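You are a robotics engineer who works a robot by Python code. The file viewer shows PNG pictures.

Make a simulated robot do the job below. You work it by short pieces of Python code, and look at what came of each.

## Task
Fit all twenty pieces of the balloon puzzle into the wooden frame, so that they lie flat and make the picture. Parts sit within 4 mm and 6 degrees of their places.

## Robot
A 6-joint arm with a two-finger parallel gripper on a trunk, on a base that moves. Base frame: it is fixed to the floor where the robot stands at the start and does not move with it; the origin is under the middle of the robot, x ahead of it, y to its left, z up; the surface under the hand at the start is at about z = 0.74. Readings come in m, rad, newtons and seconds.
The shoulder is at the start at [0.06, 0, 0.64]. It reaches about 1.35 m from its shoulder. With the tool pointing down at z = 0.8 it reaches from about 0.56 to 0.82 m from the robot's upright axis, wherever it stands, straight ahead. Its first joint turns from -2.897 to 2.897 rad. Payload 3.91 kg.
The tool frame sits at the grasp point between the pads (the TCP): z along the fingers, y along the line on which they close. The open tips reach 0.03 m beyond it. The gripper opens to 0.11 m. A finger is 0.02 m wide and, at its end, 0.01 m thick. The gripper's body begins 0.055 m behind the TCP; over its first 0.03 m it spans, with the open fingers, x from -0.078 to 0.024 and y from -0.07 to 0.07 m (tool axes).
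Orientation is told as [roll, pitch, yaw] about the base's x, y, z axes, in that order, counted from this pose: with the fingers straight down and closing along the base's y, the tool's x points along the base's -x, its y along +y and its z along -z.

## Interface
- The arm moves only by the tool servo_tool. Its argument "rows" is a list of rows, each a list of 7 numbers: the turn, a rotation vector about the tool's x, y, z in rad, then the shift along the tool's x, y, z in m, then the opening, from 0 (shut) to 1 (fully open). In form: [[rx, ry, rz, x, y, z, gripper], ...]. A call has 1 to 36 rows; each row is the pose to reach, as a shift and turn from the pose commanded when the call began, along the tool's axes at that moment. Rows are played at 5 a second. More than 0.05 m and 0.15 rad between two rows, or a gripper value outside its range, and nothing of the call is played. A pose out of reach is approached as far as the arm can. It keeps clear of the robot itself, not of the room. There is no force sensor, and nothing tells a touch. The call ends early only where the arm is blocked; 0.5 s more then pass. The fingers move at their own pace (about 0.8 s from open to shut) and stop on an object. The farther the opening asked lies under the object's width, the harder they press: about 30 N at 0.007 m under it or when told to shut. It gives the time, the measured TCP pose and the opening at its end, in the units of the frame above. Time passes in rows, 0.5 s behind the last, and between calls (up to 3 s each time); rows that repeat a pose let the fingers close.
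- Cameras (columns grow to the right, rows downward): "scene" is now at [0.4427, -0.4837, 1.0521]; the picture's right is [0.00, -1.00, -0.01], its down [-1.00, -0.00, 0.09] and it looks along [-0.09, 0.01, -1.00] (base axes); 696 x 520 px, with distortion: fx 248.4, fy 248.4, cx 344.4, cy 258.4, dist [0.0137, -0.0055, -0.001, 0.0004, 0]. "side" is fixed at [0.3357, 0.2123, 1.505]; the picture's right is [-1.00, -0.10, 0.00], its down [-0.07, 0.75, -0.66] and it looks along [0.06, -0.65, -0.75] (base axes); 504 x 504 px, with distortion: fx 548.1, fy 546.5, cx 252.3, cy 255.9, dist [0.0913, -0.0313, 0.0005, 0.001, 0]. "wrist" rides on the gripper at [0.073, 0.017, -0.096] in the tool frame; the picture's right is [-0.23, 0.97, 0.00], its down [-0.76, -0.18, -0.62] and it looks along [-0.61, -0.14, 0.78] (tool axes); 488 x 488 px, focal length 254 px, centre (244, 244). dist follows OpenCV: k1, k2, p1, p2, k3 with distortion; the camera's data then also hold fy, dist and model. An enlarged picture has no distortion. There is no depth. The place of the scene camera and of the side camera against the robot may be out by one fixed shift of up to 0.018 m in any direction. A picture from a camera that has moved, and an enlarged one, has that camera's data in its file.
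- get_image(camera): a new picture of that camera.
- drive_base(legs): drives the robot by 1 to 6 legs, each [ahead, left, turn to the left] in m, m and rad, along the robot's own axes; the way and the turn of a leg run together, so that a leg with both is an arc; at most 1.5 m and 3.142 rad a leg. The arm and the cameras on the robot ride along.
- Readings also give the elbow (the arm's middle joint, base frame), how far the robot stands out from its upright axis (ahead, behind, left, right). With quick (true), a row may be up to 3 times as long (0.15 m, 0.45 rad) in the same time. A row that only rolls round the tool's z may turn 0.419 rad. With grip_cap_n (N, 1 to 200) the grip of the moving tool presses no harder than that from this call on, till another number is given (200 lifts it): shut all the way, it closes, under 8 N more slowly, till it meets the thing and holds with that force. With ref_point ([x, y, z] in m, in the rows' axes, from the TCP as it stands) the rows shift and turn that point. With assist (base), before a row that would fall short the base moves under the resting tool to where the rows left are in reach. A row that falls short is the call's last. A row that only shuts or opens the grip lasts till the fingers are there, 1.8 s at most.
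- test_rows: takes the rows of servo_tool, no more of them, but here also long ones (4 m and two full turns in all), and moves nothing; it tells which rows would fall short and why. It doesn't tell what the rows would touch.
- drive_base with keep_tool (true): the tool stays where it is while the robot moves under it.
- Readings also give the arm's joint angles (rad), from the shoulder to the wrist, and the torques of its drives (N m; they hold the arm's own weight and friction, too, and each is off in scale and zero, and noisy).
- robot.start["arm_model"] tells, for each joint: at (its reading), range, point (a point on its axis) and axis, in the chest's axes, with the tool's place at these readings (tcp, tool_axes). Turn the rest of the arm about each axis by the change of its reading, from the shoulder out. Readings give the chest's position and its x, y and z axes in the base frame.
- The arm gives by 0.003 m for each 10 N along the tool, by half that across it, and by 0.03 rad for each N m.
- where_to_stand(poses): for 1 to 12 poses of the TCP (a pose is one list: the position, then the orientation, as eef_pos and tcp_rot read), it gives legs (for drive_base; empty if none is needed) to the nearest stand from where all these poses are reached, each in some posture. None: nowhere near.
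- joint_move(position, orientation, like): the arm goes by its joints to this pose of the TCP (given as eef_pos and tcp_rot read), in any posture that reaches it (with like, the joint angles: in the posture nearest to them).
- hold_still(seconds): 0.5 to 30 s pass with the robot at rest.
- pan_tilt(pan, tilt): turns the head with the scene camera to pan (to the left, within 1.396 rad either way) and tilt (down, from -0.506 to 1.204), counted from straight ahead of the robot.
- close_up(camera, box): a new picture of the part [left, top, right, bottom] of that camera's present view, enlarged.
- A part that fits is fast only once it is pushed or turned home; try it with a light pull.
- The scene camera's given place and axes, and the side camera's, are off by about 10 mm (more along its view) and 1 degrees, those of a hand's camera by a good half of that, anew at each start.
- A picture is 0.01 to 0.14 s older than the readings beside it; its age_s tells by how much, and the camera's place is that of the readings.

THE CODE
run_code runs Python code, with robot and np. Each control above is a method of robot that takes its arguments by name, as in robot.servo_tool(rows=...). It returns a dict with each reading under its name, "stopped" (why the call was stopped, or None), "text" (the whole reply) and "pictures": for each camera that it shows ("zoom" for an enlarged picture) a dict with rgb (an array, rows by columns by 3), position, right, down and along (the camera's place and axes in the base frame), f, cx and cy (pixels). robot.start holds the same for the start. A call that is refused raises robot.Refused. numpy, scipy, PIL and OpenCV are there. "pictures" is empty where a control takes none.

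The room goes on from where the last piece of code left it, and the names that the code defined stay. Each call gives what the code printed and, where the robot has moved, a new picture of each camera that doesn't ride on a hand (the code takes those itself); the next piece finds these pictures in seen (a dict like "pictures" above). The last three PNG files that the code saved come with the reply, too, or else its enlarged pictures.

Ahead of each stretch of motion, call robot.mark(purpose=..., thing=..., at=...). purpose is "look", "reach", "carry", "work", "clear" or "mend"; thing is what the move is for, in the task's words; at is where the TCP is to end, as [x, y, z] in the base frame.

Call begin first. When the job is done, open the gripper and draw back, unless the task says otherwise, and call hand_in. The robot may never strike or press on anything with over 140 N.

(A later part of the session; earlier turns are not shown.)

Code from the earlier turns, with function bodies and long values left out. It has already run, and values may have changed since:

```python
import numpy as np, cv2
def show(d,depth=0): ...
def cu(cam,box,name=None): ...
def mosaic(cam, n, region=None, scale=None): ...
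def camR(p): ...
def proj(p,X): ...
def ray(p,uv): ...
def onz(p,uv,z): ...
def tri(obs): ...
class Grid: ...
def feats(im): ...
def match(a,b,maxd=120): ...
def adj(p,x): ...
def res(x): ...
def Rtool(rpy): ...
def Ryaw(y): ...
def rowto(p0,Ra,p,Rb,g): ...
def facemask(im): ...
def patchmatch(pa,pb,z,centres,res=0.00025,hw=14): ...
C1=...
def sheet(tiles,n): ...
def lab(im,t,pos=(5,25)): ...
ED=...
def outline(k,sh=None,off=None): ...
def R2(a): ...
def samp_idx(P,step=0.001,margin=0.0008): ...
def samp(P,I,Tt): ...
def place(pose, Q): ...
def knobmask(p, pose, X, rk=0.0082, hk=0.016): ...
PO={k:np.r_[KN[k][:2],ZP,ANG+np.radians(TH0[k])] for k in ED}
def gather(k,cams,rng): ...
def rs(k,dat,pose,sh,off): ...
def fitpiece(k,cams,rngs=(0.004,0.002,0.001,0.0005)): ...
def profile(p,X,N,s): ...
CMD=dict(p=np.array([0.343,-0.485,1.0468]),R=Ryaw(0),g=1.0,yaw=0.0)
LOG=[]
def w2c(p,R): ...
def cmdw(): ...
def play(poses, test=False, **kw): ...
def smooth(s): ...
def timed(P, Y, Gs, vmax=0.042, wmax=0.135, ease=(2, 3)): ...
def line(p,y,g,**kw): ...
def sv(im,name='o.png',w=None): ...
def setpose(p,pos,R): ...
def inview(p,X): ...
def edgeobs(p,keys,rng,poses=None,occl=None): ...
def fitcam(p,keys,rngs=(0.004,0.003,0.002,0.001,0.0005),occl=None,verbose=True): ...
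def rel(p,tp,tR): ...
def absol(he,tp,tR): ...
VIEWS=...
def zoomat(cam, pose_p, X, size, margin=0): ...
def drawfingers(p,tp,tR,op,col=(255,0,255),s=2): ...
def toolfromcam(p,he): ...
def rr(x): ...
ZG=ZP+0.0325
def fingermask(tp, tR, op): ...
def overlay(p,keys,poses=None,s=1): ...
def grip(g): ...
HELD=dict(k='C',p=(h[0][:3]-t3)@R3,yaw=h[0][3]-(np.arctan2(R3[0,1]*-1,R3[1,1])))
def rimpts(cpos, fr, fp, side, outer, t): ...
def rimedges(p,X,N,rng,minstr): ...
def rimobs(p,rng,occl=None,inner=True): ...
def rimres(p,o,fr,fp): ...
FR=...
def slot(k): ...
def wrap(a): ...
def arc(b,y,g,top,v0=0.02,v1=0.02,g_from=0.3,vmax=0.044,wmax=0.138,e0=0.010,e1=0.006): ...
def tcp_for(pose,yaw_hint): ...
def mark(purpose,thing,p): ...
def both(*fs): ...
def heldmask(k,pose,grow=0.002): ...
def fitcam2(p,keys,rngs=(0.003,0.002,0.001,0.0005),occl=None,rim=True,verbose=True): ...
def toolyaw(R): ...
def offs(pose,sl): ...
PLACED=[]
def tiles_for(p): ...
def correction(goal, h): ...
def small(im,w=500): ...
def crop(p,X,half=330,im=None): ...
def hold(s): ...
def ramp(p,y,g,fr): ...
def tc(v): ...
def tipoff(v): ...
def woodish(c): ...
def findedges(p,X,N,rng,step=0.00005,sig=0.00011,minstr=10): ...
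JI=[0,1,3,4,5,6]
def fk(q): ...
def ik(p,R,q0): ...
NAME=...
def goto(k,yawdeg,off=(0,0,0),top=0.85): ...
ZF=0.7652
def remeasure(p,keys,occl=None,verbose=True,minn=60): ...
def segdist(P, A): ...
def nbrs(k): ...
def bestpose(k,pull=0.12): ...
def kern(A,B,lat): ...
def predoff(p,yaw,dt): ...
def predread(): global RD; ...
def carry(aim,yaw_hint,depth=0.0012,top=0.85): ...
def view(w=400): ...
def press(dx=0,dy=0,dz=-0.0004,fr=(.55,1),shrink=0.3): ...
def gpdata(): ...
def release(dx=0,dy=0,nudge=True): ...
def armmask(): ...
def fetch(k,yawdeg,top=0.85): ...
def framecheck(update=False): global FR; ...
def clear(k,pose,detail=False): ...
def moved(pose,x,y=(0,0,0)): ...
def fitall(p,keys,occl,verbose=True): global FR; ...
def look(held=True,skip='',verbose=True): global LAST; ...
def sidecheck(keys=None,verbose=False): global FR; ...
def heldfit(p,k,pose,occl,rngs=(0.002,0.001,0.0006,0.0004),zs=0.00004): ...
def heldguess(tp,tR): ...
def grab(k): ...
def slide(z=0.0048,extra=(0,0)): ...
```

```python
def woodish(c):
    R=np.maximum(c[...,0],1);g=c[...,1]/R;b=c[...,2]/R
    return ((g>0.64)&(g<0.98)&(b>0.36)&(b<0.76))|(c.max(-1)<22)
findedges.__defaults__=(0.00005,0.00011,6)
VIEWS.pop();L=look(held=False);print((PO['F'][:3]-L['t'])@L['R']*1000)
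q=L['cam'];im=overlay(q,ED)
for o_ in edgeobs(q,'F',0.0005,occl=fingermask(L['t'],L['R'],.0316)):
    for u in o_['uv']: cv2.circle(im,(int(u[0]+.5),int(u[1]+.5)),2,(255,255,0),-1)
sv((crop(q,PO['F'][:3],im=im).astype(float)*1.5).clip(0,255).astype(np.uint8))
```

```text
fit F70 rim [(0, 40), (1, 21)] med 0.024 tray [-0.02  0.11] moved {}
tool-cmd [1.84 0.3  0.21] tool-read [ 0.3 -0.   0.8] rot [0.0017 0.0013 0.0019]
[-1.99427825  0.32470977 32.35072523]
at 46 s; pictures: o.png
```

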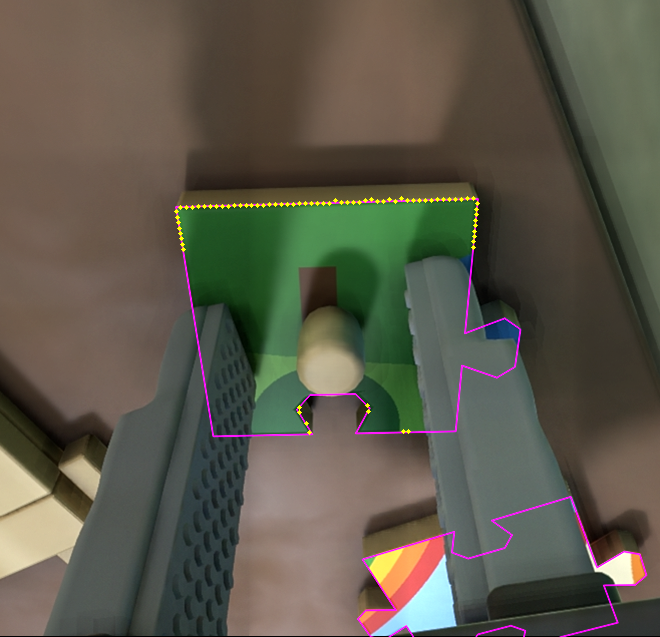

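```python
L=grab('F');VIEWS[-1]['free']=VIEWS[-1]['zfree']=False;aim=bestpose('F');o=carry(aim,-4);L=look();VIEWS[-1]['zfree']=False;view(400)
```

```text
t 47.0 n 1 err [0.3 2.4 0.5] rot [-0.003, 0.002, -2.111] open 0.0105 
fit G14 rim [(0, 40), (1, 26)] med 0.011 tray [-0.01 -0.02] moved {}
tool-cmd [1.4  0.61 0.22] tool-read [-0.4  0.1  0.5] rot [-0.0022 -0.0016  0.0046]
PIECE F [ 270.24  -22.2    -5.13 -117.44] tilt [-0. -0.] 111 0.01 in hand [-2.   -0.13 32.36] -11.52 
aim F [-0.09 -0.09  0.19] {'O': 0.51, 'rim': 0.51}
pred [ 0.43 -0.21  0.83] 0.0008 yaw -3.1
t 51.2 n 19 err [-1.1  0.4  3.8] rot [-0.003, 0.003, -0.06] open 0.0105 
fit E211 H65 O160 Q165 R7 S254 rim [(1, 18), (2, 49)] med 0.029 tray [ 0.08 -0.09] moved {'E': [-0.29, -0.31, -0.03], 'H': [-0.13, 0.11, -0.11], 'O': [-0.19, -0.12, 0.0]}
tool-cmd [ 0.16 -1.43  2.33] tool-read [ 0.  -0.  -0.7] rot [-0.0015  0.0019 -0.0036]
PIECE F [-0.04 -1.43  7.3   0.28] tilt [-0.014 -0.001] 105 0.015 in hand [-2.14 -0.27 32.36] -11.18 {'O': -0.09, 'rim': -0.83}
at 51 s; pictures: scene, side, o.png
```

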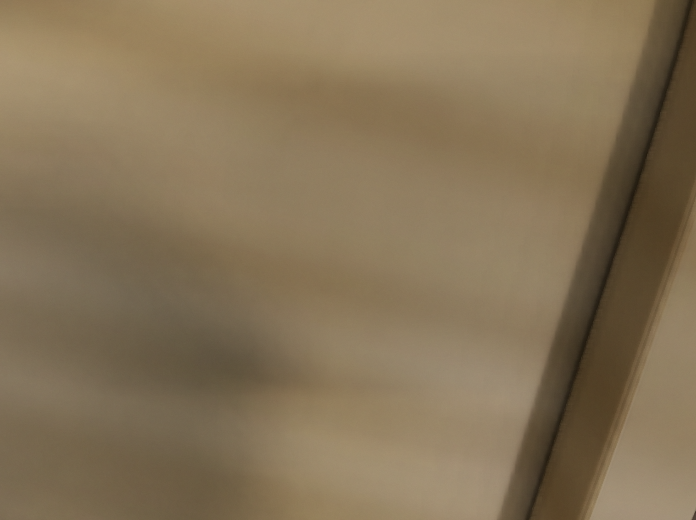

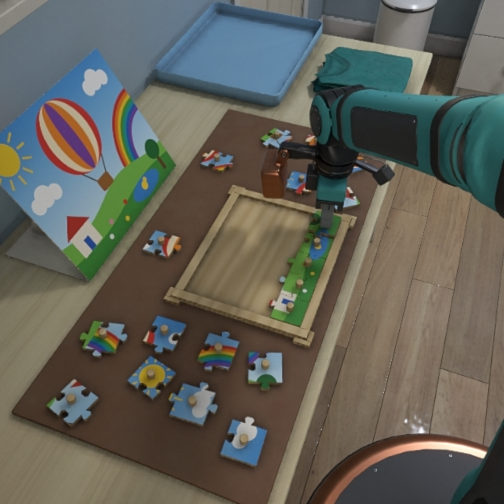

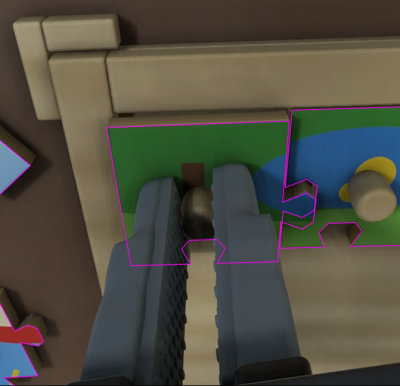

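```python
def slide(z=0.0050,extra=(0,0),z1=0.0064):
    k=HELD['k'];h=LAST['h'];goal=bestpose(k);goal[:2]+=R2(FR[3])@np.array(extra)/1000;goal[2]=ZF+z
    p,y=correction(goal,h);m,_=predoff(p,y,0.7);p[2]=tcp_for(goal,y)[0][2]-m[2]
    mark('work',NAME[k],p);play([(p+[0,0,z1-z],y,0),(p,y,0)]);L=look();VIEWS[-1]['zfree']=False;return L
L=slide(extra=(0,0.1));view(200)
```

```text
aim F [-0.17 -0.21  0.17] {'O': 0.44, 'rim': 0.44}
t 51.7 n 2 err [-1.4 -0.9  4.4] rot [-0.005, -0.001, -0.058] open 0.0105 
fit E208 H60 O161 Q180 R10 S252 rim [(1, 18), (2, 49)] med 0.026 tray [ 0.01 -0.  ] moved {}
tool-cmd [-0.15 -2.55  2.89] tool-read [ 0.   0.1 -0.7] rot [-0.0052 -0.0014 -0.0011]
PIECE F [-0.09 -1.41  7.08  0.49] tilt [-0.016  0.001] 105 0.019 in hand [-2.09 -0.3  32.35] -11.0 {'O': 0.05, 'rim': -0.9}
at 52 s; pictures: scene, side, o.png
```

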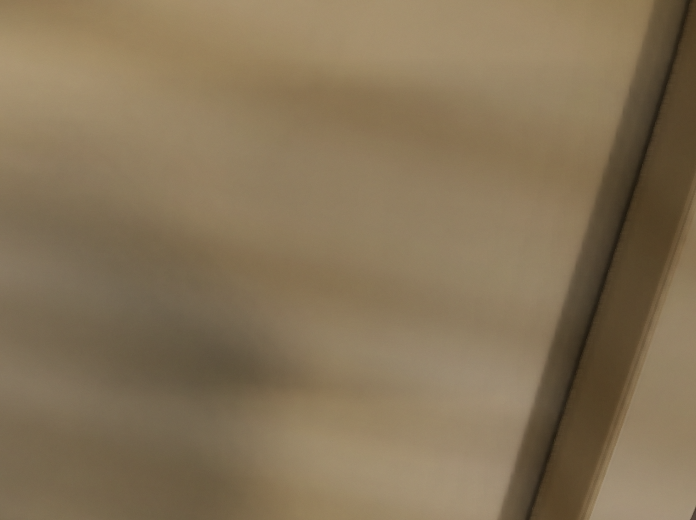

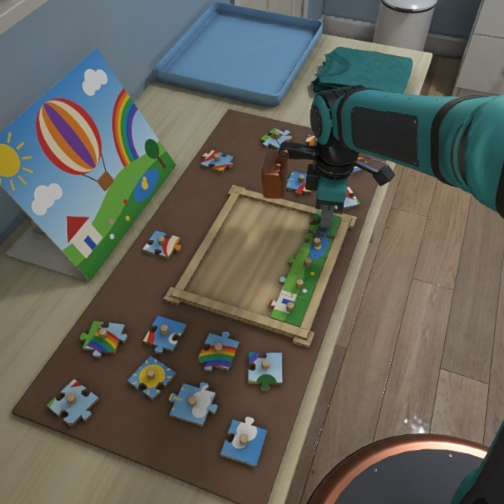

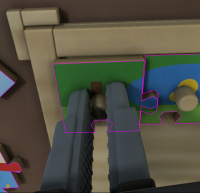

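```python
VIEWS[-1]['free']=False
def reland(extra=(0,0),z=0.0054,zup=0.0080,keep=False):
    k=HELD['k'];h=LAST['h'];goal=bestpose(k);goal[:2]+=R2(FR[3])@np.array(extra)/1000;goal[2]=ZF+z
    p,y=correction(goal,h);m,_=predoff(p,y,0.9);pm=tcp_for(goal,y)[0]-m
    if keep: p=cmdw()[0].copy();p[:2]+=R2(FR[3])@np.array(extra)/1000
    else: p[:2]=0.7*p[:2]+0.3*pm[:2]
    p[2]=pm[2]
    mark('work',NAME[k],p);play([(p+[0,0,zup-z],y,0),(p+[0,0,zup-z-0.0003],y,0),(p,y,0)]);L=look();VIEWS[-1]['zfree']=False;return L
L=reland(keep=True,extra=(0,0.1));view(200)
```

```text
aim F [-0.23 -0.27  0.1 ] {'O': 0.41, 'rim': 0.41}
t 52.7 n 3 err [0.6 1.7 0.8] rot [0.001, 0.004, -0.064] open 0.0105 
fit E205 H59 O152 Q140 S252 rim [(1, 23), (2, 48)] med 0.024 tray [-0.01 -0.  ] moved {}
tool-cmd [ 0.67 -1.69  0.12] tool-read [-1.1 -1.6  0.1] rot [-0.     -0.0001 -0.0008]
PIECE F [ 0.42 -0.09  4.66  0.1 ] tilt [-0.017  0.006] 105 0.011 in hand [-2.1  -0.25 32.37] -11.03 {'O': -0.27, 'rim': 0.6}
at 53 s; pictures: scene, side, o.png
```

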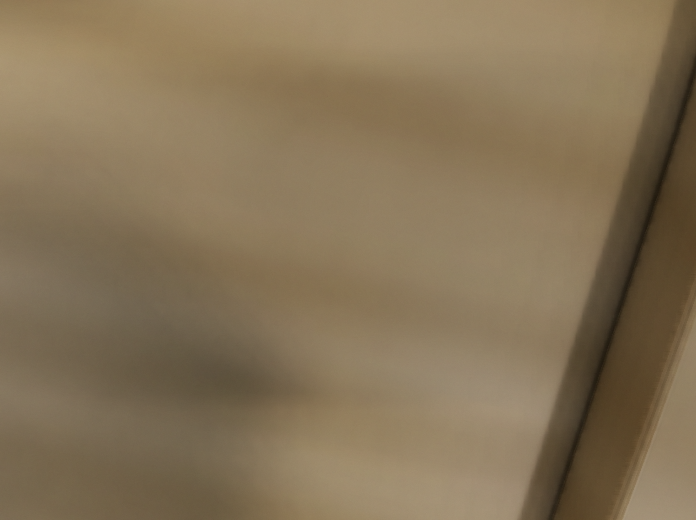

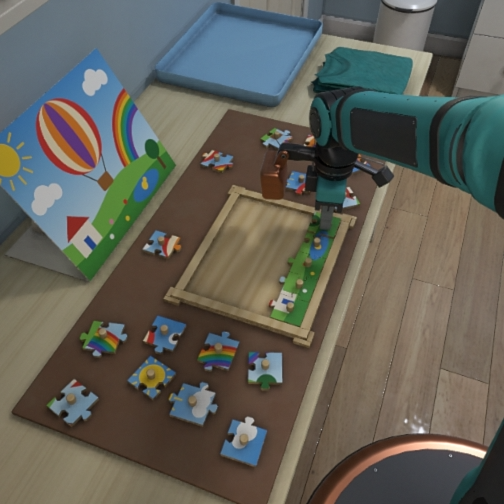

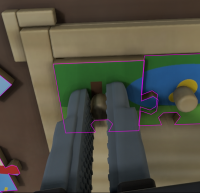

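```python
L=press(-0.1,0.0);view(200)
```

```text
t 53.7 n 2 err [-0.3  0.8  1.9] rot [0.003, 0.002, -0.064] open 0.0105 
fit E201 H52 O157 Q127 S248 rim [(1, 20), (2, 46)] med 0.022 tray [0.02 0.  ] moved {}
tool-cmd [ 0.24 -1.45  1.54] tool-read [-0.6 -0.5  0.4] rot [ 0.0016 -0.0006  0.0021]
PIECE F [-0.68 -0.17  0.36  0.07] tilt [-0.007  0.004] 109 0.026 in hand [-1.79 -0.22 32.32] -11.05 {'O': 0.3, 'rim': -0.02}
at 54 s; pictures: scene, side, o.png
```

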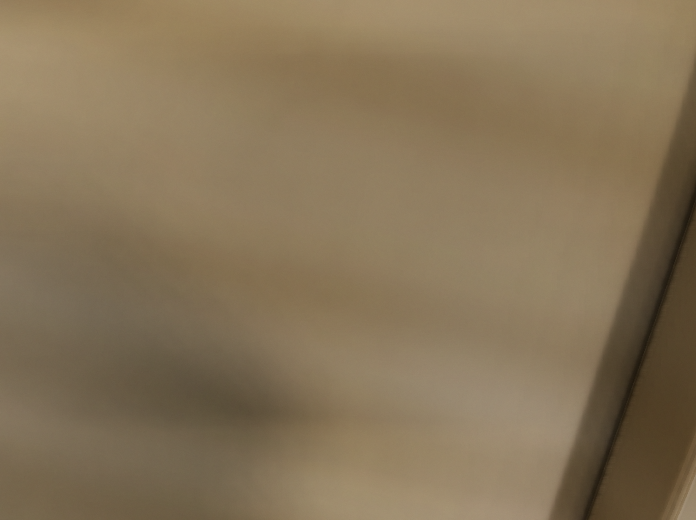

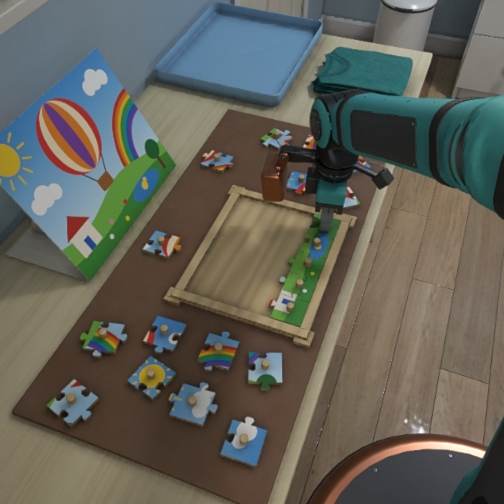

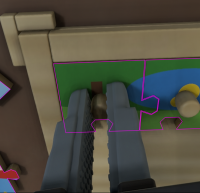

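```python
release(nudge=False);e=fetch('S',0,top=0.835);sidecheck();view(200)
```

```text
t 54.2 n 1 err [-0.4  0.9  1.5] rot [0.004, 0.0, -0.063] open 0.0318 
t 56.2 n 7 err [0.  2.4 0.8] rot [-0.002, 0.001, -0.004] open 0.0317 
fit F184 O78 Q15 R106 S147 T185 rim [(1, 19), (2, 26)] med 0.034 tray [0.22 0.03] moved {'F': [0.14, -0.53, 0.14], 'O': [0.0, -0.19, -0.05]}
tool-cmd [ 1.22 -0.39 -0.58] tool-read [-0.2 -0.6 -0.5] rot [-0.0033 -0.0011 -0.0037]
knob in tool [ 0.7 -0.7 31.2]
side: tray [-0.38 -0.13 -0.02] [(0, 124), (1, 76), (2, 124), (3, 98)] C[-0.27 -0.47 -0.26] H[ 0.13 -0.55  0.13] E[ 0.55  0.12 -0.25] O[-0.16  0.13  0.05] F[-0.12 -0.27  0.22]
at 56 s; pictures: scene, side, o.png
```

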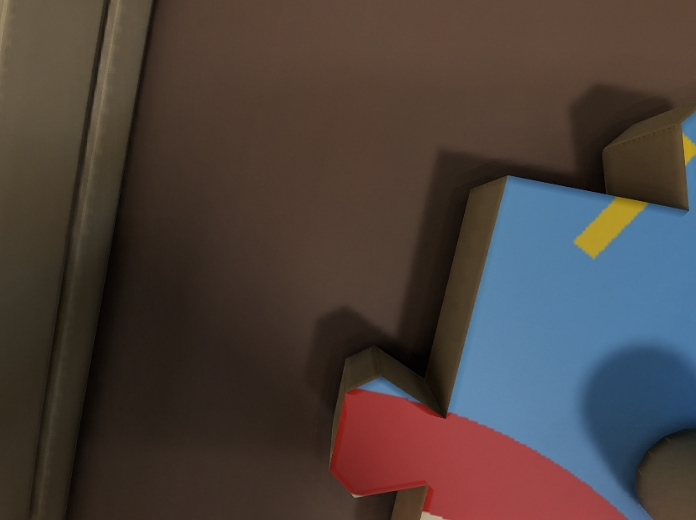

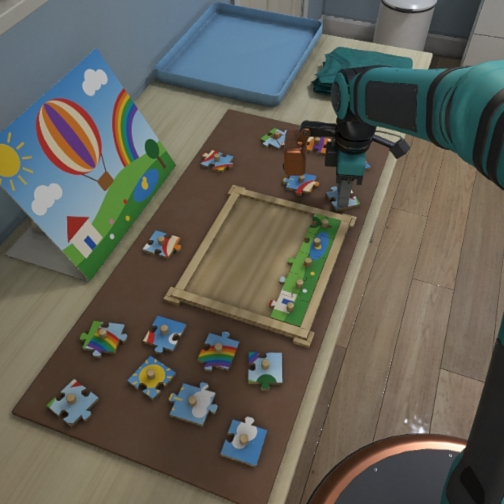

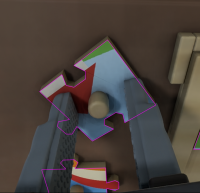

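```python
ZG+=0.0004
L=grab('S');aim=bestpose('S');o=carry(aim,-38);L=look();VIEWS[-1]['zfree']=offs(L['h'],slot('S'))[2]<5.9;view(300)
```

```text
t 57.0 n 1 err [-0.1  2.6  0.9] rot [-0.002, 0.001, -0.002] open 0.011 
fit F200 O83 R105 T184 rim [(1, 29), (2, 27)] med 0.034 tray [0.13 0.08] moved {'F': [-0.32, -0.3, 0.08], 'O': [-0.34, -0.43, -0.11]}
tool-cmd [ 0.84 -0.11 -0.49] tool-read [-0.4 -0.5 -0.5] rot [-0.0034 -0.0011 -0.0025]
PIECE S [ -64.5  -301.74   -5.06   38.67] tilt [ 0.003 -0.001] 132 0.028 in hand [ 0.49 -0.08 31.18] 23.98 
aim S [-0.24 -0.64 -0.03] {'C': 0.5, 'H': 0.5, 'rim': 1.36}
pred [-0.08  0.21  0.68] 0.0004 yaw -38.8
t 60.2 n 14 err [-0.6  0.3  1. ] rot [-0.002, 0.005, -0.674] open 0.011 
fit C166 E169 F57 H205 J65 L147 N50 O125 rim [(2, 54), (3, 57)] med 0.024 tray [-0.04 -0.2 ] moved {'C': [0.03, 0.01, 0.28], 'E': [-0.2, -0.28, 0.04], 'H': [-0.1, 0.19, -0.08]}
tool-cmd [0.05 0.57 0.78] tool-read [0.1 1.5 0.5] rot [-0.0012  0.0053  0.0024]
PIECE S [-0.32 -0.16  5.9   0.14] tilt [0.005 0.002] 131 0.025 in hand [ 0.43 -0.06 31.19] 24.02 {'C': 0.31, 'H': 0.81, 'rim': 0.83}
at 60 s; pictures: scene, side, o.png
```

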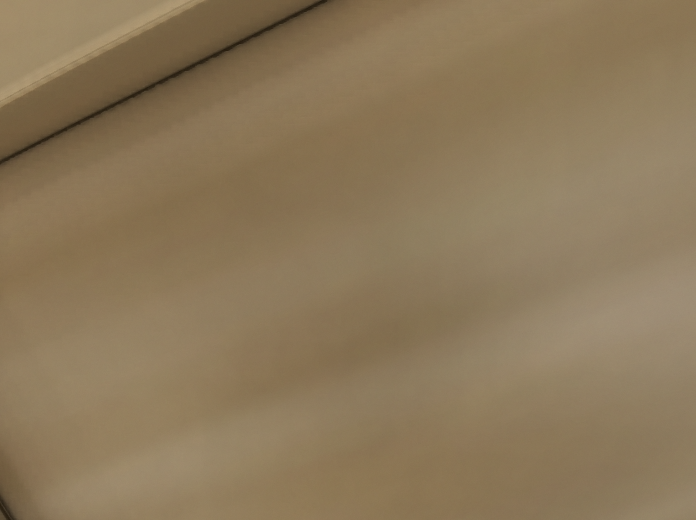

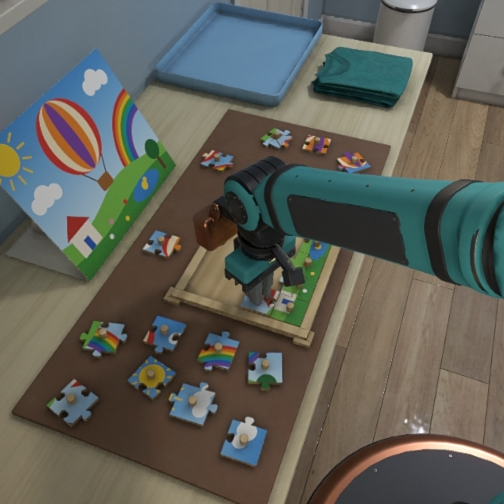

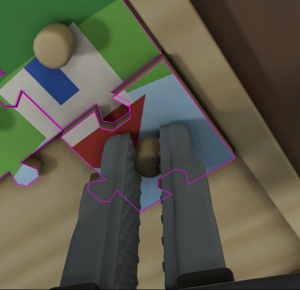

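```python
L=press(-0.05,-0.3);view(200)
```

```text
t 61.0 n 2 err [-0.5  1.4  2.7] rot [-0.002, 0.005, -0.674] open 0.011 
fit C166 E155 F47 H209 J55 L137 N45 O119 rim [(2, 49), (3, 52)] med 0.023 tray [-0.03 -0.02] moved {}
tool-cmd [0.08 0.12 1.36] tool-read [ 0.1 -0.2 -0.6] rot [-0.001   0.0056  0.0029]
PIECE S [ 0.09 -0.62  0.28  0.02] tilt [0.005 0.003] 127 0.011 in hand [ 0.39 -0.08 31.19] 23.9 {'C': 0.33, 'H': 0.78, 'rim': 1.34}
at 61 s; pictures: scene, side, o.png
```

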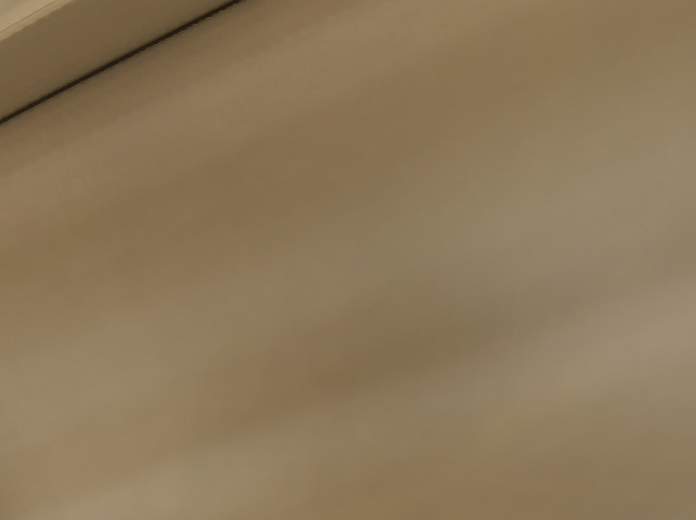

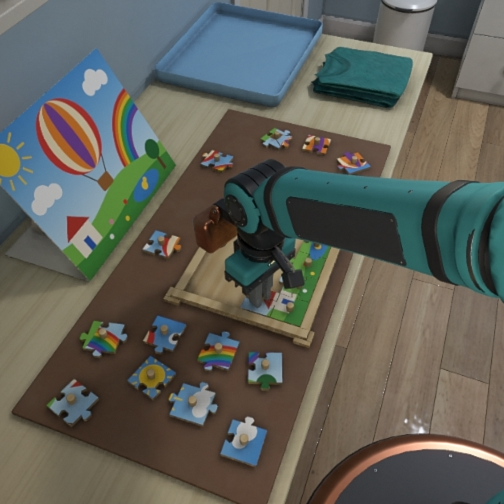

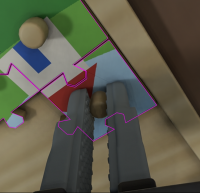

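```python
def status(keys=None): print(' '.join(k+str(offs(PO[k],slot(k))[[0,1,3]]) for k in keys or PLACED))
def letgo(nudge=False,dx=0,dy=0):
    release(dx,dy,nudge);look(held=False,verbose=False);VIEWS[-1]['zfree']=False;status(PLACED[-1]+''.join(nbrs(PLACED[-1])))
def sideblend():
    old={k:offs(PO[k],slot(k)) for k in PLACED};sidecheck()
    for k in PLACED:
        e=(old[k]+offs(PO[k],slot(k)))/2;s=slot(k);PO[k]=np.r_[s[:2]+R2(s[3])@e[:2]/1000,ZF,s[3]+np.radians(e[3])]
letgo();e=fetch('A',45);sideblend();view(200)
```

```text
t 61.5 n 1 err [-0.6  1.4  2.6] rot [-0.002, -0.003, -0.679] open 0.032 
S[0.79 0.24 0.22] C[-0.07 -0.34  0.39] H[-0.02 -0.42  0.05]
t 65.0 n 15 err [-0.9  2.7  2. ] rot [0.002, -0.002, 0.783] open 0.032 
fit A162 B134 I21 rim [] med 0.024 tray [0. 0.] moved {}
tool-cmd [-0.82  2.27  1.55] tool-read [ 0.1 -0.5 -0. ] rot [ 0.0022 -0.0012 -0.0047]
knob in tool [ 0.7 -1.4 34.1]
side: tray [-0.    0.06  0.  ] [(1, 9)] C?[-0.06 -0.4   0.39] H?[-0.01 -0.48  0.04] E?[ 0.42 -0.32 -0.2 ] O?[-0.32 -0.4  -0.1 ] F?[-0.29 -0.76  0.14] S?[0.8  0.18 0.22]
at 65 s; pictures: scene, side, o.png
```

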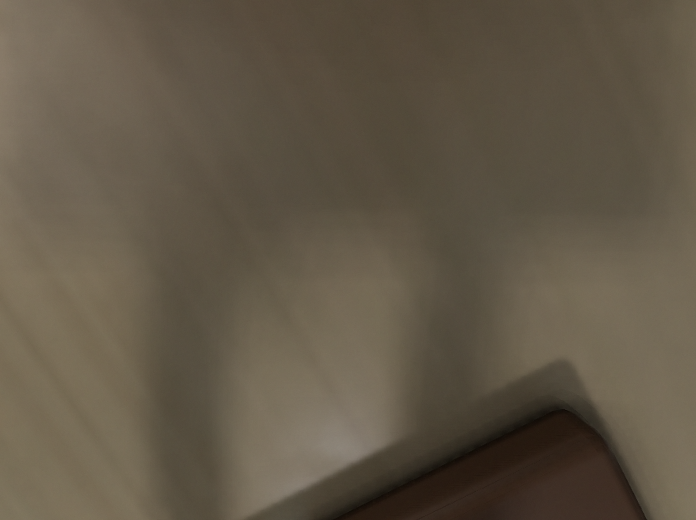

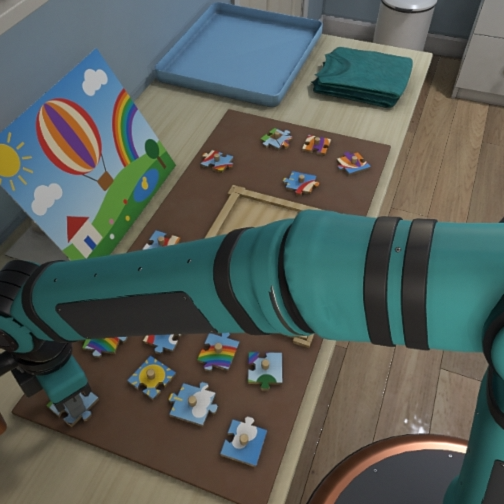

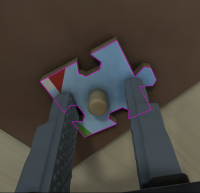

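```python
L=grab('A');s=slot('S');PO['S']=np.r_[s[:2]+R2(s[3])@[0.0005,-0.0001],ZF,s[3]+0.002]
aim=bestpose('A')
def land(aim,yaw,**kw):
    carry(aim,yaw,**kw);L=look();k=HELD['k'];VIEWS[-1]['zfree']=bool(offs(L['h'],slot(k))[2]<6.0);status(nbrs(k));return L
L=land(aim,-120,depth=0.001);view(400)
```

```text
t 65.8 n 1 err [-0.7  3.2  1.7] rot [0.002, -0.001, 0.793] open 0.0106 
fit B129 I19 rim [] med 0.028 tray [0. 0.] moved {}
tool-cmd [-0.79  2.82  1.27] tool-read [-0.1 -0.5 -0. ] rot [ 0.003  -0.0026  0.005 ]
PIECE A [192.93 317.87  -5.33 164.73] tilt [ 0.001 -0.004] 143 0.045 in hand [ 0.95 -0.13 33.97] 104.62 
aim A [ 0.5  -0.41  0.02] {'C': 1.24, 'H': 0.31, 'E': 0.78, 'S': 0.31, 'rim': 53.29}
pred [0.32 0.12 0.64] 0.0006 yaw -119.4
t 71.2 n 25 err [-0.1 -0.3  2.9] rot [-0.007, 0.001, -2.084] open 0.0106 
fit C233 E6 H118 S231 rim [(2, 57), (3, 39)] med 0.014 tray [-0.01 -0.01] moved {'S': [0.43, 0.11, 0.17]}
tool-cmd [ 0.62 -1.06  1.84] tool-read [ 0.1  0.6 -0.2] rot [0.0042 0.0035 0.0026]
PIECE A [ 0.85 -1.34  7.18  0.03] tilt [0.    0.004] 135 0.057 in hand [ 0.95 -0.23 33.99] 104.52 {'C': 2.05, 'H': -0.6, 'E': 0.86, 'S': -0.27, 'rim': 53.67}
C[ 0.02 -0.45  0.39] H[ 0.12 -0.51  0.11] E[ 0.49 -0.21 -0.2 ] S[0.88 0.11 0.28]
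at 71 s; pictures: scene, side, o.png
```

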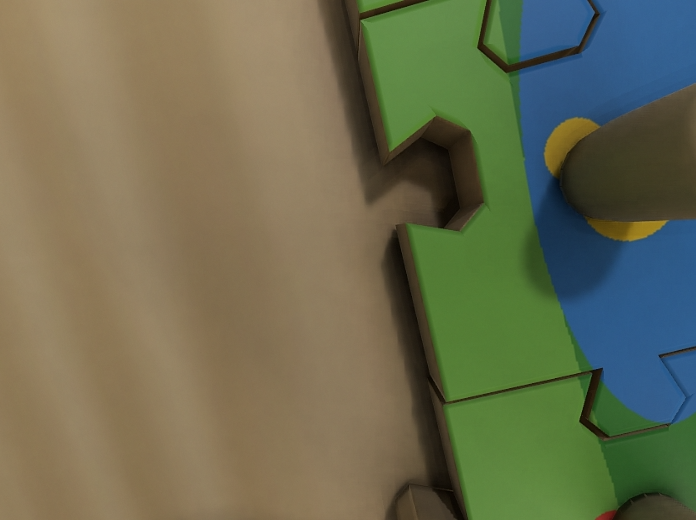

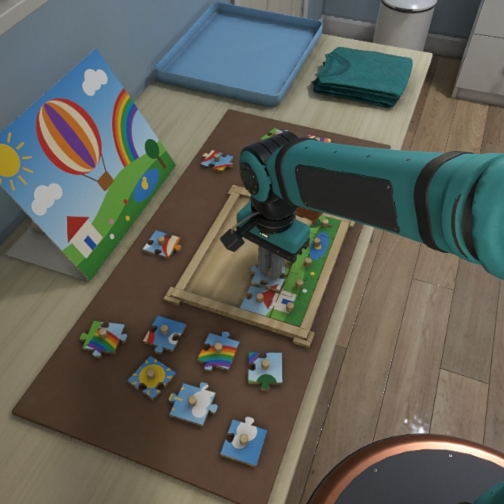

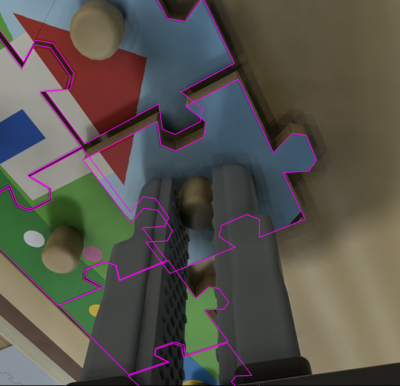

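```python
L=reland();status(nbrs('A'));view(200)
```

```text
aim A [ 0.94 -0.48 -0.15] {'C': 1.57, 'H': 0.2, 'E': 0.98, 'S': 0.2, 'rim': 53.3}
t 72.2 n 3 err [-0.6  0.9  2. ] rot [0.0, 0.001, -2.088] open 0.0106 
fit C220 H115 S181 rim [(2, 57), (3, 41)] med 0.017 tray [-0.  0.] moved {'H': [0.31, 0.2, 0.52], 'S': [0.14, 0.03, -0.04]}
tool-cmd [0.3  0.08 1.9 ] tool-read [0.3 0.5 0.7] rot [0.0012 0.0004 0.001 ]
PIECE A [ 0.51  0.37  6.67 -0.22] tilt [-0.005  0.002] 134 0.055 in hand [ 0.94 -0.22 33.99] 104.55 {'C': 0.87, 'H': 0.16, 'E': 1.4, 'S': 0.01, 'rim': 52.41}
C[ 0.1  -0.41  0.49] H[ 0.37 -0.23  0.63] E[ 0.49 -0.21 -0.2 ] S[1.01 0.18 0.24]
at 72 s; pictures: scene, side, o.png
```

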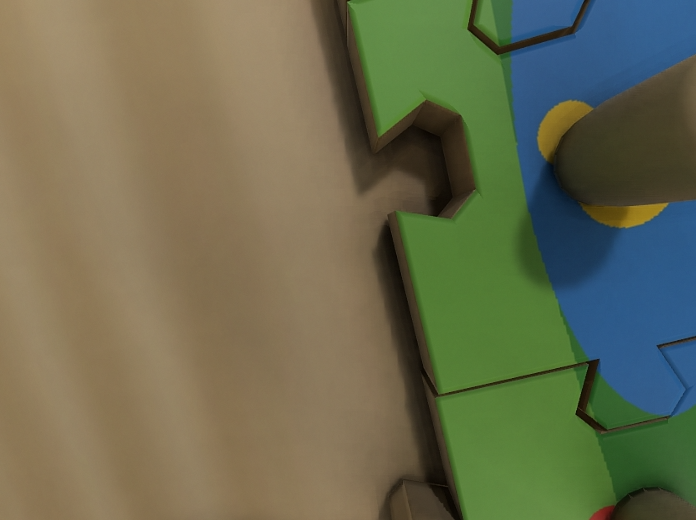

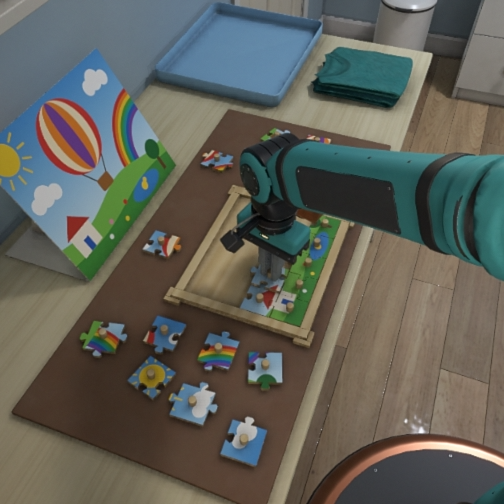

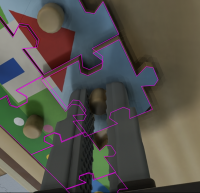

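```python
L=reland(zup=0.0072,z=0.005);status(nbrs('A'));view(200)
```

```text
aim A [ 0.92  0.04 -0.29] {'C': 1.33, 'H': 0.29, 'E': 1.3, 'S': 0.29, 'rim': 52.72}
t 73.2 n 3 err [-1.7  0.7  2. ] rot [-0.002, 0.001, -2.09] open 0.0106 
fit C229 H117 S183 rim [(2, 56), (3, 40)] med 0.012 tray [-0.  0.] moved {}
tool-cmd [-0.13 -0.55  2.2 ] tool-read [1.  0.1 1. ] rot [0.0018 0.001  0.0023]
PIECE A [ 0.62 -0.61  6.57 -0.25] tilt [-0.003  0.003] 134 0.056 in hand [ 0.95 -0.23 33.99] 104.52 {'C': 1.33, 'H': -0.2, 'E': 0.62, 'S': -0.28, 'rim': 53.34}
C[ 0.12 -0.37  0.56] H[ 0.45 -0.21  0.64] E[ 0.49 -0.21 -0.2 ] S[1.03 0.22 0.24]
at 73 s; pictures: scene, side, o.png
```

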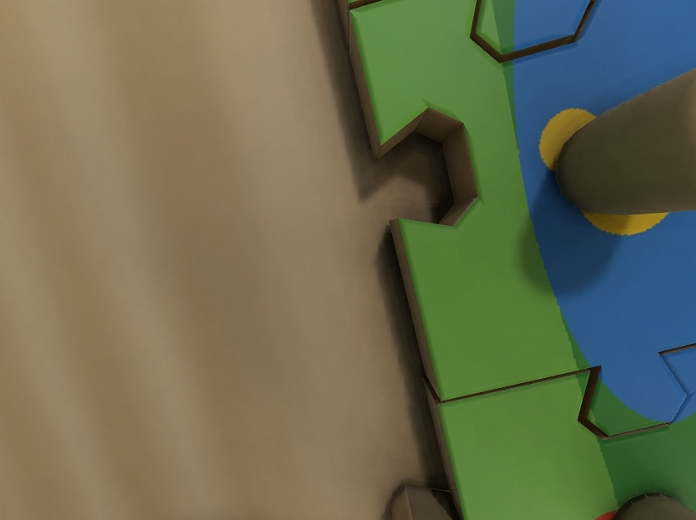

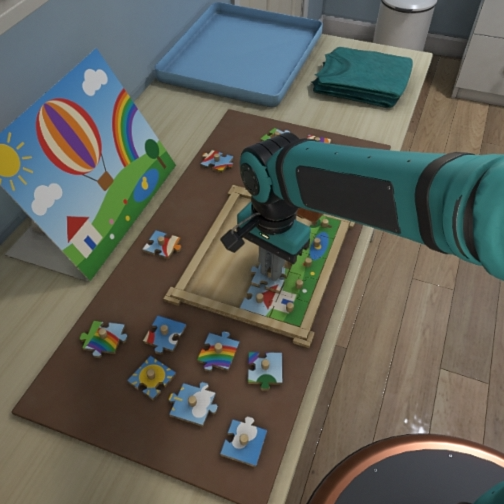

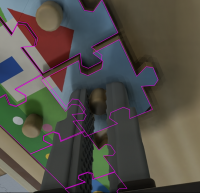

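```python
q=L['cam'];t,R=L['t'],L['R'];fm=fingermask(t,R,0.0106)
z=zoomat('wrist',q,L['h'][:3]+Ryaw(CMD['yaw'])@[0.012,0,0],130)
for zs in (0.00004,0.01):
    for pp in (q,z):
        h=heldfit(pp,'A',L['h'],fm,rngs=(0.0008,0.0005,0.0004),zs=zs);print(zs,offs(h[0],slot('A')),h[1].round(3),h[2],round(h[3],3),((h[0][:3]-t)@R*1000).round(2),clear('A',h[0],True))
sv((cv2.resize(z['rgb'],None,fx=2,fy=2,interpolation=cv2.INTER_CUBIC)*1.3).clip(0,255).astype(np.uint8))
```

```text
4e-05 [ 0.64 -0.58  6.64 -0.22] [-0.003  0.001] 134 0.055 [ 0.98 -0.21 33.92] {'C': 1.33, 'H': -0.19, 'E': 0.66, 'S': -0.26, 'rim': 53.36}
4e-05 [ 0.65 -0.6   6.62 -0.31] [0.001 0.001] 124 0.04 [ 0.96 -0.2  33.94] {'C': 1.35, 'H': -0.19, 'E': 0.65, 'S': -0.24, 'rim': 53.34}
0.01 [ 0.83 -0.35  7.2   0.01] [-0.003 -0.008] 137 0.028 [ 1.26 -0.09 33.36] {'C': 1.3, 'H': -0.11, 'E': 0.98, 'S': -0.04, 'rim': 53.23}
0.01 [ 0.81 -0.4   7.11 -0.09] [ 0.001 -0.007] 123 0.024 [ 1.2  -0.1  33.45] {'C': 1.33, 'H': -0.13, 'E': 0.91, 'S': -0.06, 'rim': 53.24}
at 73 s; pictures: o.png
```

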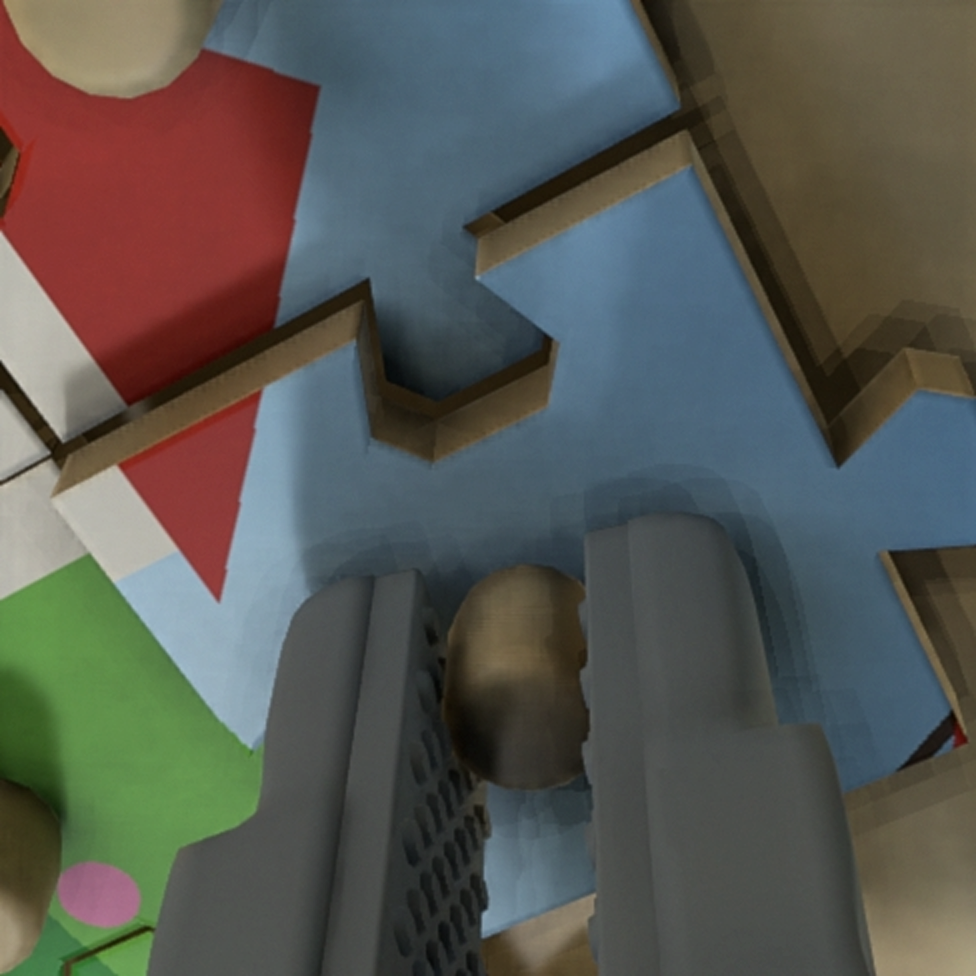

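```python
hh=heldfit(z,'A',L['h'],fm,rngs=(0.0008,0.0005,0.0004),zs=0.01)[0]
zd=zoomat('side',C1['D'],hh[:3]+[0,0.015,0],60)
def drawb(p,k,pose,s):
    im=cv2.resize(p['rgb'],None,fx=s,fy=s,interpolation=cv2.INTER_CUBIC)
    for dz,col in ((0,(255,0,255)),(0.007,(0,255,255)),(0.008,(255,255,0))):
        for u in (proj(p,place(pose-[0,0,dz,0],outline(k)))+.5)*s-.5: cv2.circle(im,(int(round(u[0])),int(round(u[1]))),2,col,-1)
    return im
zk=zoomat('side',C1['D'],PO['M'][:3],84)
a=drawb(zd,'A',hh,2)[200:900,100:900];b=drawb(C1['S'],'K',PO['K'],2);u=(proj(C1['S'],PO['K'][:3])*2).astype(int);b=b[u[1]-350:u[1]+350,u[0]-100:u[0]+500]
sv((np.hstack([a,b])*1.3).clip(0,255).astype(np.uint8))
```

```text
at 73 s; pictures: o.png
```

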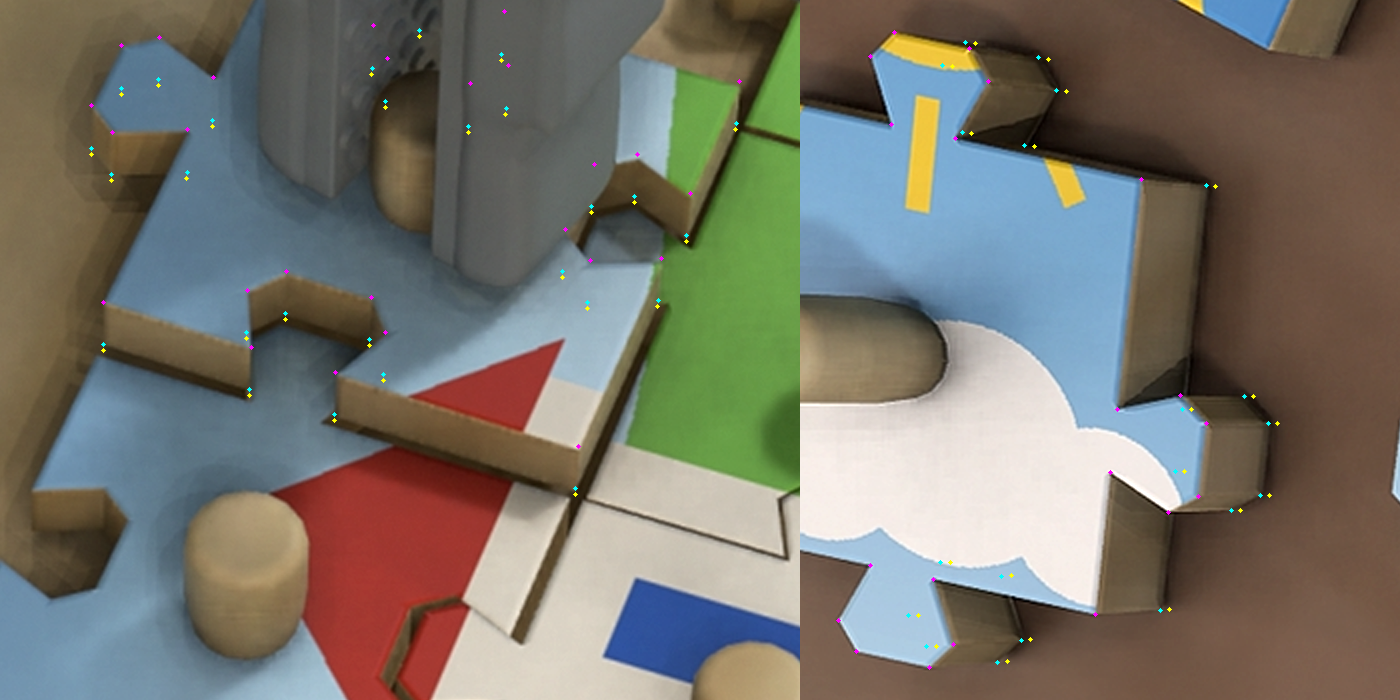

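```python
prev=None
for v in VIEWS[7:]:
    q0=np.array(v['o']['joint angles'])[JI];t,R,tp,tR=tc(v)
    qc=ik(v['p'],v['R'],q0);qa=ik(*w2c(t,R),q0);d=(qc-prev)*1000 if prev is not None else np.zeros(6)
    az=np.arctan2(t[1],t[0]-.06);e=R2(-az)@(tipoff(v)[0][:2]*1000)
    print(v['o']['time'],'dcmd',d.round(0).astype(int) if np.abs(d).max()<50 else 'big','a-c',((qa-qc)*1000).round(0).astype(int),'r-c',((q0-qc)*1000).round(0).astype(int),e.round(1));prev=qc
```

```text
11.6 dcmd [0 0 0 0 0 0] a-c [-2 -2 -1 -3  1  0] r-c [ -4 -11   3  -2   4   4] [-0.2  0.4]
12.3 dcmd [ -1   3   8   0 -12   2] a-c [-2 -2 -3 -4  3 -2] r-c [-4 -9  2 -2  4  1] [0.3 0.2]
12.9 dcmd [-2 -2  2  0  0  6] a-c [-1  0 -4 -3  4  0] r-c [-2 -8  2 -2  4  3] [ 0.7 -0.3]
17.4 dcmd big a-c [-2  3 -5 -1  3  1] r-c [ -2 -15  15  -2  -2   0] [1.1 1.4]
18.0 dcmd [0 0 0 0 0 0] a-c [-1  4 -8 -2  6  0] r-c [  0 -13  11  -2   2  -2] [1.9 0.9]
21.9 dcmd big a-c [-2 -3  1 -5 -3  9] r-c [ 0 -9  5  2  2  1] [-0.   0.1]
22.6 dcmd [ -2   5   8   0 -12  -1] a-c [-3 -2 -2 -7  3 15] r-c [ 0 -9  2  2  8  4] [-0.2 -0. ]
26.4 dcmd big a-c [ 1 -1  0  4 -6 -1] r-c [ -2 -11   6   0   1   2] [1.3 0.3]
26.9 dcmd [0 0 0 0 0 0] a-c [ 0  1 -4  2  2  0] r-c [ -2 -11   6   0   3   2] [1.4 0.2]
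30.3 dcmd big a-c [ 2  2 -3  1  6 -6] r-c [ 1 -7  4  2  6 -6] [ 0.1 -0.8]
31.1 dcmd [ -2   3   8   0 -11   2] a-c [ 2  2 -4  1  8 -6] r-c [ 1 -8  3  2  9 -6] [ 0.3 -0.6]
35.1 dcmd big a-c [-2  2 -4 -1  4  2] r-c [ -1 -12  10   0   2   1] [0.7 1.2]
35.7 dcmd [0 0 0 0 0 0] a-c [ 0  0 -1  3 -2 -1] r-c [ -1 -14  12   2  -3  -1] [0.9 1. ]
41.5 dcmd big a-c [ 2  2 -5  5  8 -8] r-c [ 2 -8  4  3  5 -7] [ 0.7 -0.1]
42.2 dcmd [ 1  0  2  0 -2 -8] a-c [ 1  3 -6  3  7  1] r-c [ 2 -7  2  3  6  0] [1.4 0.3]
42.9 dcmd [  1   2   9   0 -10   1] a-c [-1  3 -6 -1  8 -1] r-c [ 2 -9  2  3  8 -3] [1.4 0.3]
46.3 dcmd big a-c [-2  2 -3  0  3  0] r-c [ -1 -13  12   2  -2  -3] [0.8 1.6]
47.0 dcmd [0 0 0 0 0 0] a-c [-2  0  0  0 -3 -3] r-c [ -1 -13  10   2  -1  -1] [0.5 1.5]
51.2 dcmd big a-c [ 0  0 -5 -3  4  5] r-c [ 1 -9  4 -2  3  4] [ 1.4 -0.5]
51.7 dcmd [-1 -1  3  0 -2  3] a-c [ 2  0 -6 -1  0  0] r-c [  2 -10   2   0   0   1] [ 2.5 -1.1]
52.7 dcmd [0 0 0 0 1 7] a-c [ 0  3 -3  0  1  1] r-c [ 0 -8  4  0  2  0] [ 1.8 -0. ]
53.7 dcmd [  1   4   7   0 -11   2] a-c [ 1  2 -5  1  5 -4] r-c [ 1 -9  3  2  4 -5] [ 1.4 -0.3]
56.2 dcmd big a-c [-2  0  1  0 -4  5] r-c [ -1 -11  11   0  -5   3] [0.8 1.1]
57.0 dcmd [0 0 0 0 0 0] a-c [-1  0  1  0 -5  4] r-c [ -1 -11  12   0  -5   3] [0.5 0.8]
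60.2 dcmd big a-c [-3  0 -1 -5  4  3] r-c [-4 -7  3 -3  7  3] [-0.5  0.3]
61.0 dcmd [  0   5   7   0 -13   1] a-c [-2  0 -3 -5  6  2] r-c [-4 -8  1 -3  8  2] [-0.1 -0. ]
61.5 dcmd [0 0 0 0 0 0] a-c [-2 -3  0 -5 -2  1] r-c [ -2 -10   5  -2  -1   0] [ 0.1 -0.2]
65.0 dcmd big a-c [-3 -3  1  3  2  6] r-c [ -5 -11   5   3   4   6] [-1.3  2.1]
65.8 dcmd [0 0 0 0 0 0] a-c [-3 -4  2  4  0 -4] r-c [-5 -9  5  3  4 -1] [-1.3  2.7]
71.2 dcmd big a-c [ 0  3 -6  0  9 -3] r-c [ 0 -6  0  0  9 -1] [ 1.  -0.2]
72.2 dcmd [-1  0  1  0 -1  5] a-c [ 0 -1 -3  0  5 -1] r-c [  0 -10   4   2   6   0] [0.1 0.3]
73.2 dcmd [ 0  1  0  0 -1  1] a-c [ 1  0 -4  0  6 -4] r-c [ 2 -9  2  2  7 -3] [ 0.3 -0.4]
at 73 s; pictures: none, as the robot has not moved
```

```python
L['h']=hh;HELD['p']=(hh[:3]-t)@R;HELD['z']=HELD['p'][2];HELD['yaw']=hh[3]-toolyaw(R)
def wiggle(r=0.9,z0=0.0062,z1=0.0046,n=7):
    k=HELD['k'];h=LAST['h'];goal=bestpose(k);goal[2]=ZF+z1
    p,y=correction(goal,h);m,_=predoff(p,y,1.0);pm=tcp_for(goal,y)[0]-m;p[:2]=0.5*p[:2]+0.5*pm[:2];p[2]=pm[2]
    d=goal[:2]-h[:2];a0=np.arctan2(d[1],d[0]);rows=[]
    for i in range(n):
        a=a0+i*np.pi/3;rows.append((p+[r*np.cos(a)/1000,r*np.sin(a)/1000,(z0-z1)*(1-i/n)],y,0))
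    mark('work',NAME[k],p);play(rows+[(p,y,0)]);L=look();VIEWS[-1]['zfree']=VIEWS[-1]['free']=False;status(nbrs(k));return L
L=wiggle();view(200)
```

```text
aim A [ 0.95  0.04 -0.35] {'C': 1.34, 'H': 0.31, 'E': 1.33, 'S': 0.31, 'rim': 52.68}
t 74.9 n 8 err [-0.9  2.2  2.1] rot [-0.003, 0.0, -2.096] open 0.0106 
fit C215 H108 S174 rim [(2, 55), (3, 42)] med 0.026 tray [-0.01  0.  ] moved {'C': [0.18, 0.3, 0.39], 'H': [0.32, 0.27, 0.47], 'S': [0.41, 0.22, -0.31]}
tool-cmd [0.55 0.19 1.97] tool-read [ 0.8 -0.6  0.7] rot [ 0.0019 -0.0005 -0.0023]
PIECE A [ 1.4   0.86  5.96 -0.55] tilt [-0.003 -0.007] 132 0.035 in hand [ 1.21 -0.1  33.44] 104.73 {'C': 1.58, 'H': -0.05, 'E': 2.29, 'S': 0.03, 'rim': 51.77}
C[ 0.22 -0.04  0.95] H[0.68 0.13 1.11] E[ 0.49 -0.21 -0.2 ] S[ 1.37  0.54 -0.07]
at 75 s; pictures: scene, side, o.png
```

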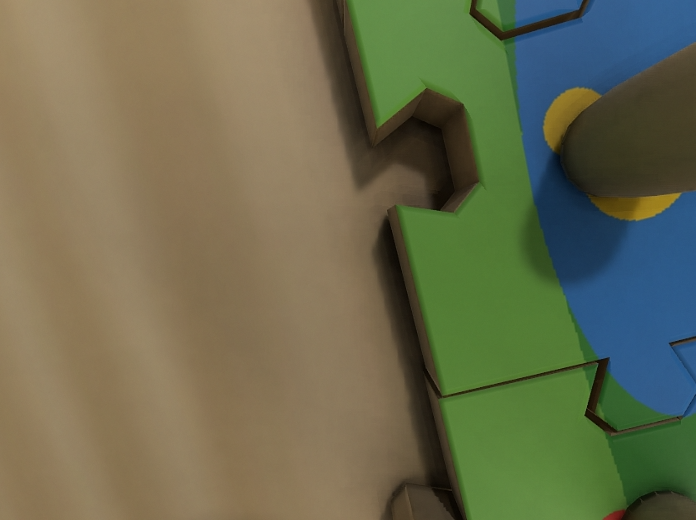

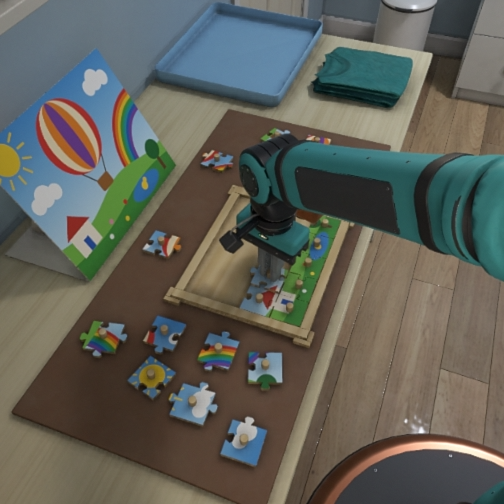

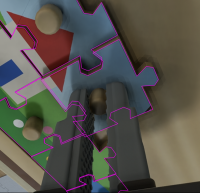

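```python
L=press(-0.15,-0.1,dz=-0.0008,fr=(.35,.7,1));status(nbrs('A'));view(300);print(LOG[-1]['o']['joint torques'])
```

```text
t 75.7 n 3 err [0.2 1.5 1.9] rot [-0.007, 0.003, -2.089] open 0.0106 
fit C213 H102 S182 rim [(2, 55), (3, 39)] med 0.019 tray [ 0.01 -0.  ] moved {'C': [0.14, 0.01, 0.11], 'H': [-0.18, 0.11, -0.58], 'S': [-0.53, 0.05, -0.41]}
tool-cmd [ 0.61 -0.35  1.69] tool-read [-0.2 -0.4  0.6] rot [0.0036 0.0048 0.002 ]
PIECE A [0.11 0.07 0.26 0.08] tilt [ 0.003 -0.009] 135 0.019 in hand [ 1.27 -0.1  33.45] 104.73 {'C': 1.02, 'H': -0.06, 'E': 0.92, 'S': -0.08, 'rim': 52.78}
C[0.35 0.01 1.06] H[0.48 0.2  0.53] E[ 0.49 -0.21 -0.2 ] S[ 0.85  0.45 -0.48]
[-1.0, -16.79, 2.88, -19.75, 0.07, -0.56, -0.09]
at 76 s; pictures: scene, side, o.png
```

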